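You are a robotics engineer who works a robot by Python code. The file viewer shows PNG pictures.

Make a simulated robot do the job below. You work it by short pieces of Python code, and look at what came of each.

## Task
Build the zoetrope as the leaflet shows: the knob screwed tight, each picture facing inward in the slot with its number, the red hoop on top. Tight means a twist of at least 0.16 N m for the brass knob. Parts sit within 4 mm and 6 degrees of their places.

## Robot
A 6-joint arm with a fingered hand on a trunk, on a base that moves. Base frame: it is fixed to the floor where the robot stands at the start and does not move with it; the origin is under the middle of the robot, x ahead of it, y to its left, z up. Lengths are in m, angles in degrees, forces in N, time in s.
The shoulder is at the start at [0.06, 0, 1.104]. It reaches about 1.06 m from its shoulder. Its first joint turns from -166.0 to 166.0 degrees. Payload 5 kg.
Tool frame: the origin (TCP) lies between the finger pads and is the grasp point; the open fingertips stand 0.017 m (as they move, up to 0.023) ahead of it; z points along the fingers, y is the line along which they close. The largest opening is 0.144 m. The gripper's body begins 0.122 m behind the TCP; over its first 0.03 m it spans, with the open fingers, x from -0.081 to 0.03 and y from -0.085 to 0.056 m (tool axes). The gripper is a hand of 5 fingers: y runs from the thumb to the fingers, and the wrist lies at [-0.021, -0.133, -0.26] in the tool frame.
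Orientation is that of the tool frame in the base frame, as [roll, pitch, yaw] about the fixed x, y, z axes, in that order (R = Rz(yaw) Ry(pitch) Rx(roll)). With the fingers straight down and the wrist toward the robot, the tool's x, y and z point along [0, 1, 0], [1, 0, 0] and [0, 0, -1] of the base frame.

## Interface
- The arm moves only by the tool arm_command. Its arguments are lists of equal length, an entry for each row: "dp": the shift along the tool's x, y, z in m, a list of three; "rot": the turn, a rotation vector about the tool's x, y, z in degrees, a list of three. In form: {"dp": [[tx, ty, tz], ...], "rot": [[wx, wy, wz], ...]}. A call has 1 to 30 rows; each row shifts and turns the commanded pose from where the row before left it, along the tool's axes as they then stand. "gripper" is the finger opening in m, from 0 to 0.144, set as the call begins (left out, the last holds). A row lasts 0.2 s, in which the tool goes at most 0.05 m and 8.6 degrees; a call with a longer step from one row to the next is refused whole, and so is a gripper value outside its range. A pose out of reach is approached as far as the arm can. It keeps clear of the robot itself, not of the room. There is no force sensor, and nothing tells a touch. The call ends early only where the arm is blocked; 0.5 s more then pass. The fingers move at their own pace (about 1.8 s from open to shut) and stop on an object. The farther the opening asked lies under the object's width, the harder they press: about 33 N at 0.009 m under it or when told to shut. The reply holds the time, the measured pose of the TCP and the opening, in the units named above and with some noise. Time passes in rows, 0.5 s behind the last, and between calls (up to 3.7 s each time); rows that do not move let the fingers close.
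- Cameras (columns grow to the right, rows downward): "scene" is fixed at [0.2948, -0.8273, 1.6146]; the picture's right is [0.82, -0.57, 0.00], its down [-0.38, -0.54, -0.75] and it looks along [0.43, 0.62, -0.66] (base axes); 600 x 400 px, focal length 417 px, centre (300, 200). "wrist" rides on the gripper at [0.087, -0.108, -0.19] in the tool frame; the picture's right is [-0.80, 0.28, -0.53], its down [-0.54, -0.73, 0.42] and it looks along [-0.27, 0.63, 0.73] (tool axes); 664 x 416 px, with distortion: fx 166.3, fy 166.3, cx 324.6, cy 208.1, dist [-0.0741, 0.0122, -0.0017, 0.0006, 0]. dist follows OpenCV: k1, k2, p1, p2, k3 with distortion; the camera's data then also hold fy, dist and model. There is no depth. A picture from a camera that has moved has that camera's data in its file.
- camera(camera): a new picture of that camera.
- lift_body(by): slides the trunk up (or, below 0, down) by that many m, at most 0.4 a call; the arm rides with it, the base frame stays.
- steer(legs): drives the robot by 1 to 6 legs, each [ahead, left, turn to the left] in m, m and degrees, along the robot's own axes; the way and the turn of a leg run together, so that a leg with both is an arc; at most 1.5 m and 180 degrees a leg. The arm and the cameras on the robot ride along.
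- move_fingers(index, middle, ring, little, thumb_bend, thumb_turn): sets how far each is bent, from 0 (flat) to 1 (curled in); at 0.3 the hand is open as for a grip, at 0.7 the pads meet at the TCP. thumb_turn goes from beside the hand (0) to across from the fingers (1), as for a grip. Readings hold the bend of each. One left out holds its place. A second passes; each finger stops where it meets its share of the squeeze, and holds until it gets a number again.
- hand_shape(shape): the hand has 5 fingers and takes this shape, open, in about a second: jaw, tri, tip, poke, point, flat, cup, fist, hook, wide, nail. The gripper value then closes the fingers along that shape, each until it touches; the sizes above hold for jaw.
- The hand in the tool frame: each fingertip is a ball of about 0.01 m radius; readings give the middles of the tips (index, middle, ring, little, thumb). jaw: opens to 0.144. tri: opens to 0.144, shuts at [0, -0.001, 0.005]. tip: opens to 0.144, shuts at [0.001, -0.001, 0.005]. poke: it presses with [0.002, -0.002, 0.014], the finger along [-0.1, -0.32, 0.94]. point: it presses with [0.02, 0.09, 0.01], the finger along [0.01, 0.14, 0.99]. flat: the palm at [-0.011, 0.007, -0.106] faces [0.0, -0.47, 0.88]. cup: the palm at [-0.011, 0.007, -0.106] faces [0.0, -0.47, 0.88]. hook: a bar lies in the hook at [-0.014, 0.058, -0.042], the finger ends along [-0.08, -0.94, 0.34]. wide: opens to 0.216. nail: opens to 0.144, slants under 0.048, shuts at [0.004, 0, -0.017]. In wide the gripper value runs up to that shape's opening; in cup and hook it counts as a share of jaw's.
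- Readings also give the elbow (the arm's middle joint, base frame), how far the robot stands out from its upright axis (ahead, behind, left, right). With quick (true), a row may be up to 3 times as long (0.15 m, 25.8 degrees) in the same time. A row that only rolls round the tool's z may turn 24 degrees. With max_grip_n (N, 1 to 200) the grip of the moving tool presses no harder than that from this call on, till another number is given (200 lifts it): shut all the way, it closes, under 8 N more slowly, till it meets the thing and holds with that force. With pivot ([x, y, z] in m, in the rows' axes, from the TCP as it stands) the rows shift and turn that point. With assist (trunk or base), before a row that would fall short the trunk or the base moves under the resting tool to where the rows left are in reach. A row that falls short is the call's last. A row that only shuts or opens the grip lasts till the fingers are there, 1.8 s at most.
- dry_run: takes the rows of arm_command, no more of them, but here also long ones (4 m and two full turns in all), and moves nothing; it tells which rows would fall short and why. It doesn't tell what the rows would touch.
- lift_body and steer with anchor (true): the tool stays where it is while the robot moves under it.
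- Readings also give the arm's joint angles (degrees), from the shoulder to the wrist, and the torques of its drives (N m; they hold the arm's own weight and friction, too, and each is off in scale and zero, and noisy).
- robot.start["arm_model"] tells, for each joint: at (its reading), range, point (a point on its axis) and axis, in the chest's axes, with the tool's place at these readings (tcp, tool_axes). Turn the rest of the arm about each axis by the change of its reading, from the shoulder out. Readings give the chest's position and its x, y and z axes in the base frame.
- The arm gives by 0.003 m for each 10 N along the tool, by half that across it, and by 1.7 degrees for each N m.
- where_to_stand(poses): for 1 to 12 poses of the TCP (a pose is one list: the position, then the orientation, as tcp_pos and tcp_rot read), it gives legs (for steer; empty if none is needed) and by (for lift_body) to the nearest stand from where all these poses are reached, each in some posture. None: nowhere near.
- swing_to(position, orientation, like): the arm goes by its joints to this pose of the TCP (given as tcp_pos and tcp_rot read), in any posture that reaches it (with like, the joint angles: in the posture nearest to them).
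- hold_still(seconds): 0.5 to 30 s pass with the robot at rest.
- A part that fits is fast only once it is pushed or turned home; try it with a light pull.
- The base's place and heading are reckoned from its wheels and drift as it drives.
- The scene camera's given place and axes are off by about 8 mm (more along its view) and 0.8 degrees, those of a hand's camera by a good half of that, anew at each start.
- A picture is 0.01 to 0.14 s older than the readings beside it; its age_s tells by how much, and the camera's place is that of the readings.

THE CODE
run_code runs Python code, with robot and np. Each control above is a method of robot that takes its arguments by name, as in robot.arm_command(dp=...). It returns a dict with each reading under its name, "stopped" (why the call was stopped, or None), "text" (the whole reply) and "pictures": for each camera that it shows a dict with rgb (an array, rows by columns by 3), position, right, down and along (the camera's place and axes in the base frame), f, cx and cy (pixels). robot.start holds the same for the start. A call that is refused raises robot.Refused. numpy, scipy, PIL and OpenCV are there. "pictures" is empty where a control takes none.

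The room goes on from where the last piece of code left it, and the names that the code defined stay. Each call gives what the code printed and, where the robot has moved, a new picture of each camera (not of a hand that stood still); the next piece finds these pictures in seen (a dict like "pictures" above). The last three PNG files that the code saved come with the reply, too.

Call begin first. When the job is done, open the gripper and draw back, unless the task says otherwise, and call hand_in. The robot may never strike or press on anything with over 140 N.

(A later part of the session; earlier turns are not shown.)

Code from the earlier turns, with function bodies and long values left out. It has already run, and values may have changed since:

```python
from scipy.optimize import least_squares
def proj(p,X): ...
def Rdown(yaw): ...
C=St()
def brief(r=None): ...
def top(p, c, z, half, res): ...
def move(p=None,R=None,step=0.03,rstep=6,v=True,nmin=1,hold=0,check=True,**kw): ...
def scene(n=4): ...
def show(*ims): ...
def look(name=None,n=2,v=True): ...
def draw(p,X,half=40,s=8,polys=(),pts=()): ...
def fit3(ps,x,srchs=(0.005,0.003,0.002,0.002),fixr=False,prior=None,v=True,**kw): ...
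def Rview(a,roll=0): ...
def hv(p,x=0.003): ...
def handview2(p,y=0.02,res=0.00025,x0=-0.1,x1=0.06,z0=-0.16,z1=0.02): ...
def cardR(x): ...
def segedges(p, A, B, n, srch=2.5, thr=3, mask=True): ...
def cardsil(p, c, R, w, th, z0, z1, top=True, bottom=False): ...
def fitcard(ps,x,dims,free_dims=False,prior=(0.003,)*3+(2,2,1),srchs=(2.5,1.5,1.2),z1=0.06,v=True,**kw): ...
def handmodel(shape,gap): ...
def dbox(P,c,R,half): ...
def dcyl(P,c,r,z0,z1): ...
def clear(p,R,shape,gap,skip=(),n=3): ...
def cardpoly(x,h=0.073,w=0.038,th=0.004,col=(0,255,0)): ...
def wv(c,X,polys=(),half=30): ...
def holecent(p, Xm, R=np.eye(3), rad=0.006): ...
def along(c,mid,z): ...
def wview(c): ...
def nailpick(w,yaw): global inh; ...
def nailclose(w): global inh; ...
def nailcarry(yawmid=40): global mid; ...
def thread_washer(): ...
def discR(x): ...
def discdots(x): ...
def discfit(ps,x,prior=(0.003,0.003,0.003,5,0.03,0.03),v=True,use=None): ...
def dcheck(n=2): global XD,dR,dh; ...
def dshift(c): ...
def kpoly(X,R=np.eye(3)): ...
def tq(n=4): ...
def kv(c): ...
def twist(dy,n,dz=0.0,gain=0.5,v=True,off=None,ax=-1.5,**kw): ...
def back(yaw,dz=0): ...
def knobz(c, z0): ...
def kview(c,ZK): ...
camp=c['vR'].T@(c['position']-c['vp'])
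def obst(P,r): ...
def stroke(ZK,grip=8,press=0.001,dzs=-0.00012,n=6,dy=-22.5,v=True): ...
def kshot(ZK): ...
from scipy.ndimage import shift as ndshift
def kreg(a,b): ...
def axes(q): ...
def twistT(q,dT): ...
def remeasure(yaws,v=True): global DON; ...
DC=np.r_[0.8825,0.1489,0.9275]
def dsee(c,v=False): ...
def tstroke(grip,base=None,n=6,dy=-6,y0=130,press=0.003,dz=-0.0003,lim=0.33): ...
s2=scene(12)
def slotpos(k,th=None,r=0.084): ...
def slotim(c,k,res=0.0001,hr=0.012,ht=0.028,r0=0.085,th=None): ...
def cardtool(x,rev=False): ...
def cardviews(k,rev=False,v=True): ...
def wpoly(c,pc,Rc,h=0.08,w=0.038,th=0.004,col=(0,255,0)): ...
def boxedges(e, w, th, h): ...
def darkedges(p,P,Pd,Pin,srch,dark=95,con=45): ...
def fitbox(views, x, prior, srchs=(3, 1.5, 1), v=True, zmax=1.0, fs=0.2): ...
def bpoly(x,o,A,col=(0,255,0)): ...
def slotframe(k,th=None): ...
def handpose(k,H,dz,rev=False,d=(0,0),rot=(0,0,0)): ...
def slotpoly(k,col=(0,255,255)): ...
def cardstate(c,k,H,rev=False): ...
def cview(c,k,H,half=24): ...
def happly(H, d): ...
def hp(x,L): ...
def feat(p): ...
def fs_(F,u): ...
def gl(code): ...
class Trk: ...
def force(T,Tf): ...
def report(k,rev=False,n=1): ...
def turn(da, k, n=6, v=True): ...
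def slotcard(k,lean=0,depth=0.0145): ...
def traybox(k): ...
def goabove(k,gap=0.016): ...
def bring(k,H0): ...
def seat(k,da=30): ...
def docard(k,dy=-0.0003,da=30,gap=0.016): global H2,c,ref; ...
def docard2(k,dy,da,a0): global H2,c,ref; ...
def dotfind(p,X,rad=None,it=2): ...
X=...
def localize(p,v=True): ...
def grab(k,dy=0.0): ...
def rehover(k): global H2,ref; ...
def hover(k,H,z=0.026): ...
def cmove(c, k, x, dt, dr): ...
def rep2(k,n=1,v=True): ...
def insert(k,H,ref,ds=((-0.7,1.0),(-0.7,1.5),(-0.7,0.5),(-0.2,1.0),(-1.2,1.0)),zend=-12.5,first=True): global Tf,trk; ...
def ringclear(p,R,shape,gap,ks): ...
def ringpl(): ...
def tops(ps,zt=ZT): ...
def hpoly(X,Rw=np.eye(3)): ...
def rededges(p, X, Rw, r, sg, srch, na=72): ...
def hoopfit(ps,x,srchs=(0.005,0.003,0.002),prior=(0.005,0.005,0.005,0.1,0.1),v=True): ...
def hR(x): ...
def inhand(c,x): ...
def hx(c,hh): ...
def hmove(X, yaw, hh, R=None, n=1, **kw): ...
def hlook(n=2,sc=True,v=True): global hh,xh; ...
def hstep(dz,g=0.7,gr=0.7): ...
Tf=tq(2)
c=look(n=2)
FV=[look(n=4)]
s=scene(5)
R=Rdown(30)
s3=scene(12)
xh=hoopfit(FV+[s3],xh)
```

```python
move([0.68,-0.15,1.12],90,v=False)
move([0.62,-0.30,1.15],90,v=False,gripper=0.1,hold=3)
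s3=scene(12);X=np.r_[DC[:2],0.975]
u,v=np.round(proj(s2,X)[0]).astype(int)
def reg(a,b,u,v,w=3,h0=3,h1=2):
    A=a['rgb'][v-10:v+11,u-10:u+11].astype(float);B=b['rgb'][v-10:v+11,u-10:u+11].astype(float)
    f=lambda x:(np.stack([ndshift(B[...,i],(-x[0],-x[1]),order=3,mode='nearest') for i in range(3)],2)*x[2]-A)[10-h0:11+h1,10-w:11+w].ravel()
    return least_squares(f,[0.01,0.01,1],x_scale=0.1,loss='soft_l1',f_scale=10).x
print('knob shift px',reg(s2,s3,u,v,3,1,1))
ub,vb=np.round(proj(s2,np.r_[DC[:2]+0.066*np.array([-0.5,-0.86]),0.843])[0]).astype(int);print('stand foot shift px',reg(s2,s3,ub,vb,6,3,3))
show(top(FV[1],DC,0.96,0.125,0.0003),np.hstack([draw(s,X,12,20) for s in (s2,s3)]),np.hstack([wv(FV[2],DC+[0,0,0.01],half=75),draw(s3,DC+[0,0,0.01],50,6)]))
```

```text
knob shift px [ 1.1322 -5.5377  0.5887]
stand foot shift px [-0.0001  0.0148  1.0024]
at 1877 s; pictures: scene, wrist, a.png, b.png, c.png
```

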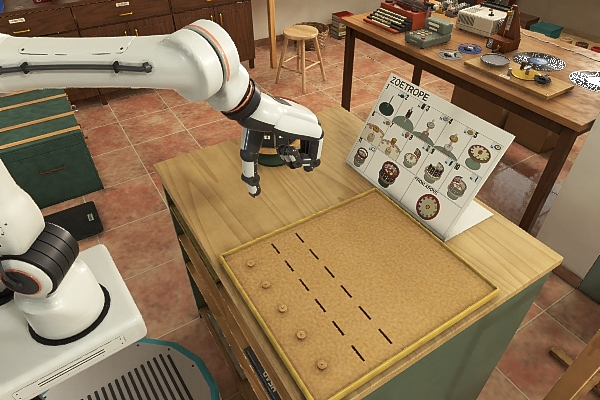

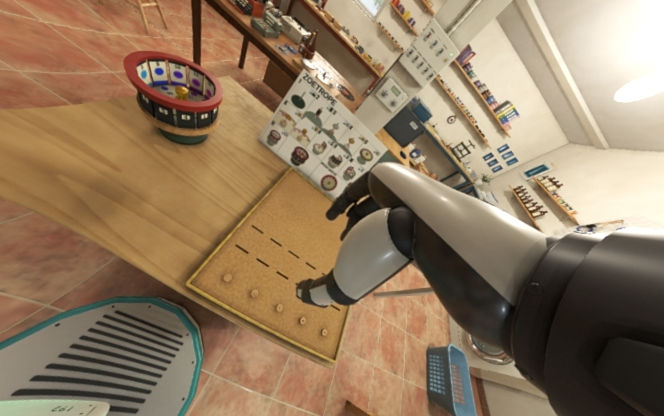

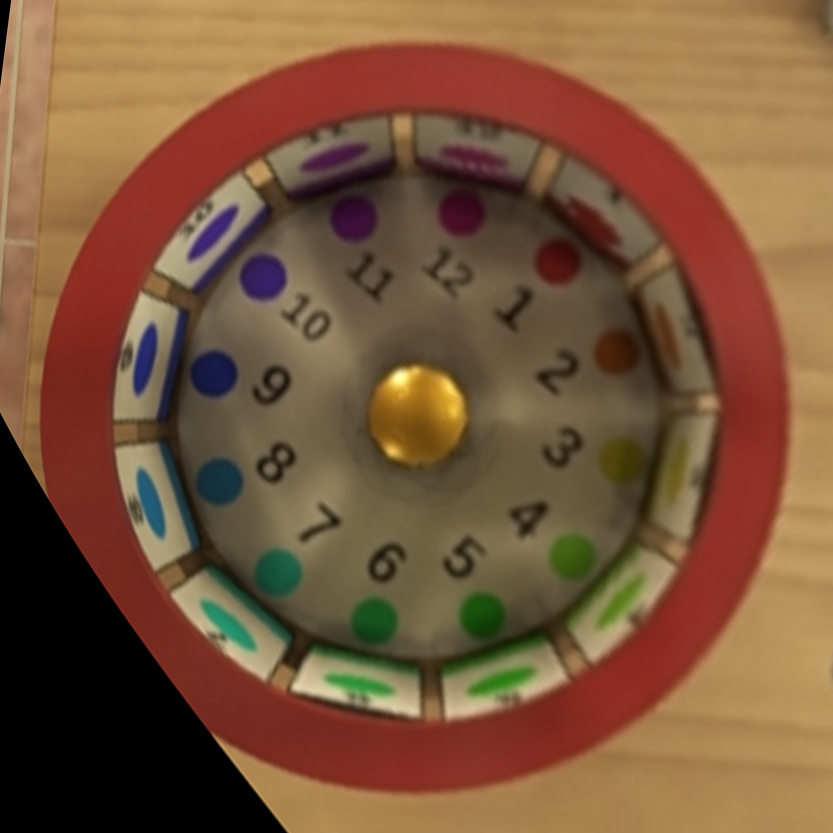

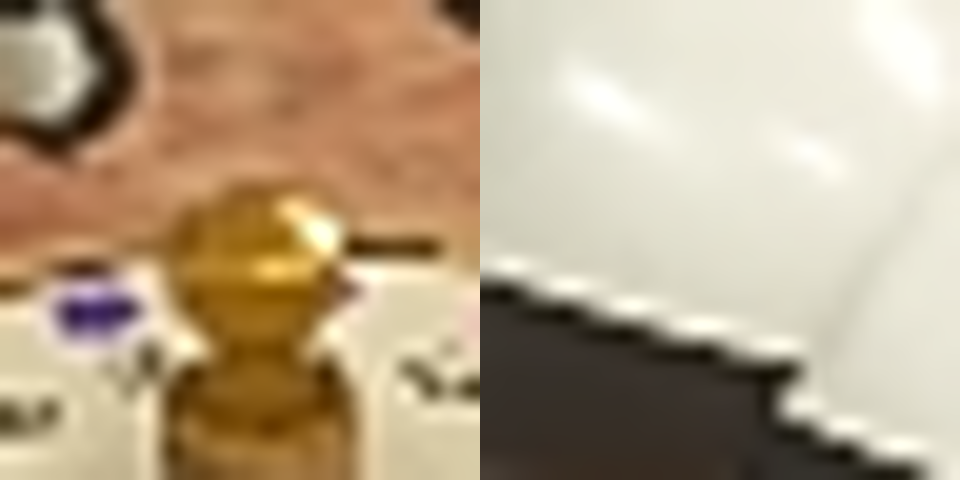

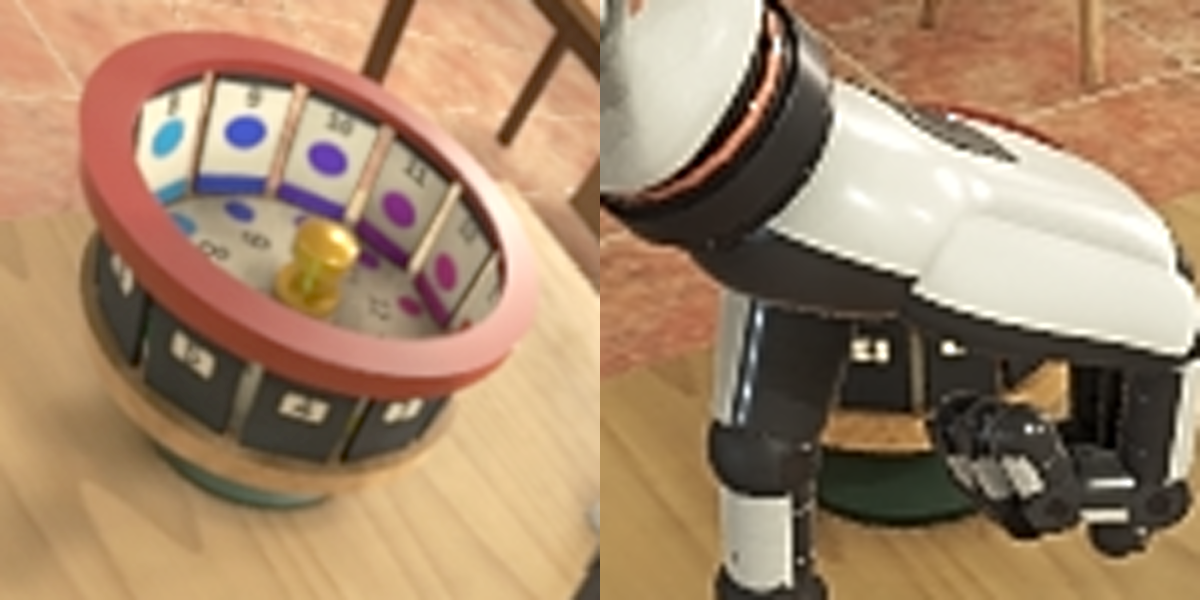

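```python
move([0.70,-0.45,1.02],90,v=False,hold=2)
s3=scene(12)
print('knob shift px',reg(s2,s3,u,v,3,1,1))
show(np.hstack([draw(s,X,12,20) for s in (s2,s3)]),draw(s3,DC+[0,0,0.01],50,8));brief()
```

```text
knob shift px [-0.0288 -0.0436  1.0043]
t 1879.4 tcp [0.7047, -0.4525, 1.0165] [179.7, 0.2, 90.1] err mm [ 4.7 -2.5 -3.5] deg [-0.2 -0.3  0.1] gap 0.0986 q [46.6, 17.8, 0.0, 84.0, 14.8, 64.8, -77.8]
at 1879 s; pictures: scene, wrist, a.png, b.png
```

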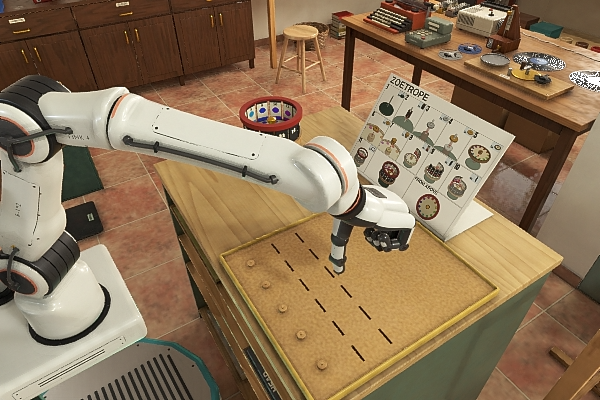

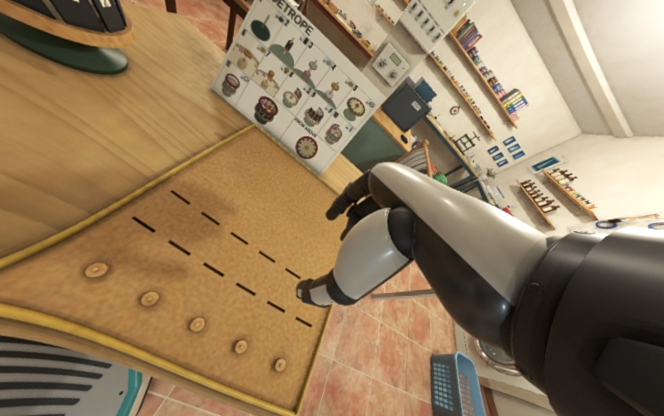

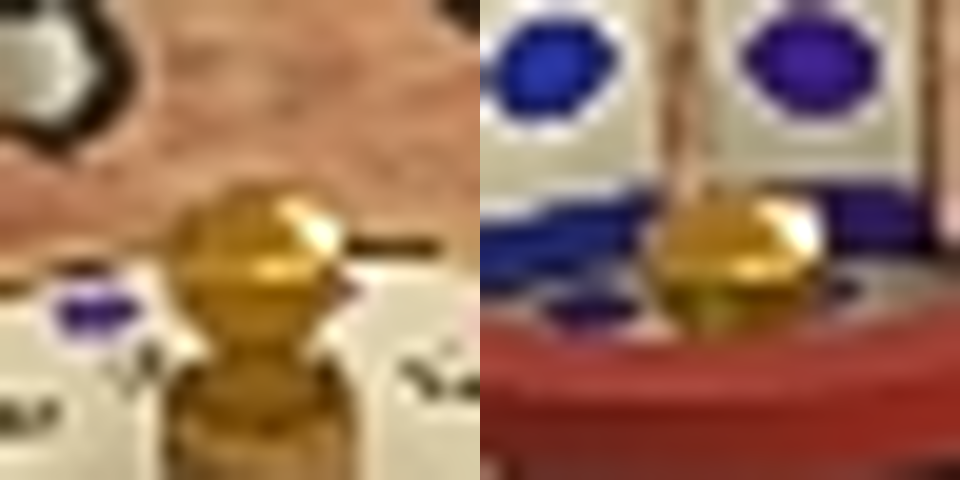

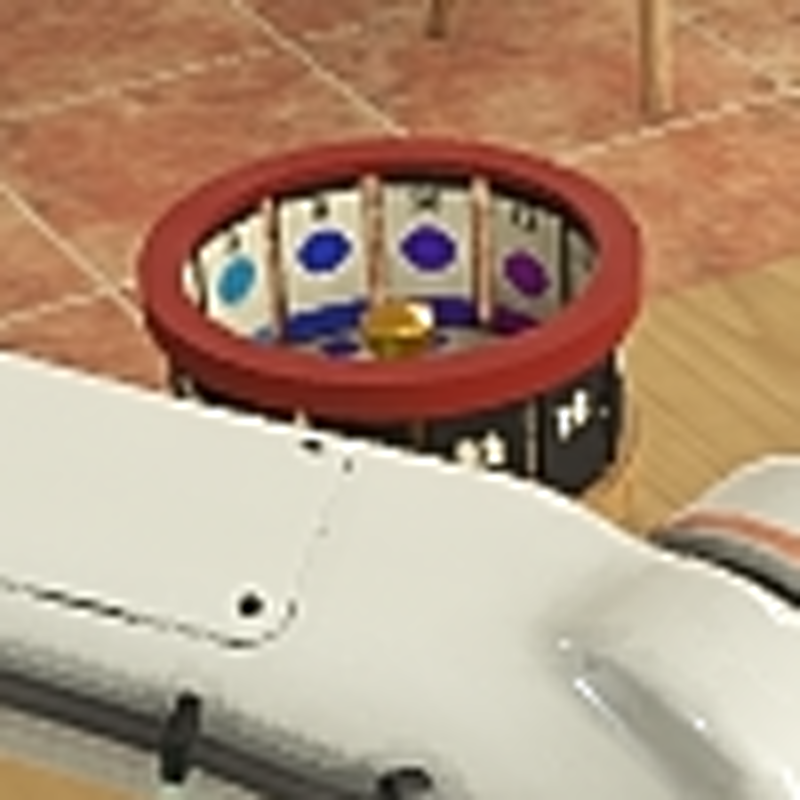

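Request:
hand_in()

```text
Handed in.
```

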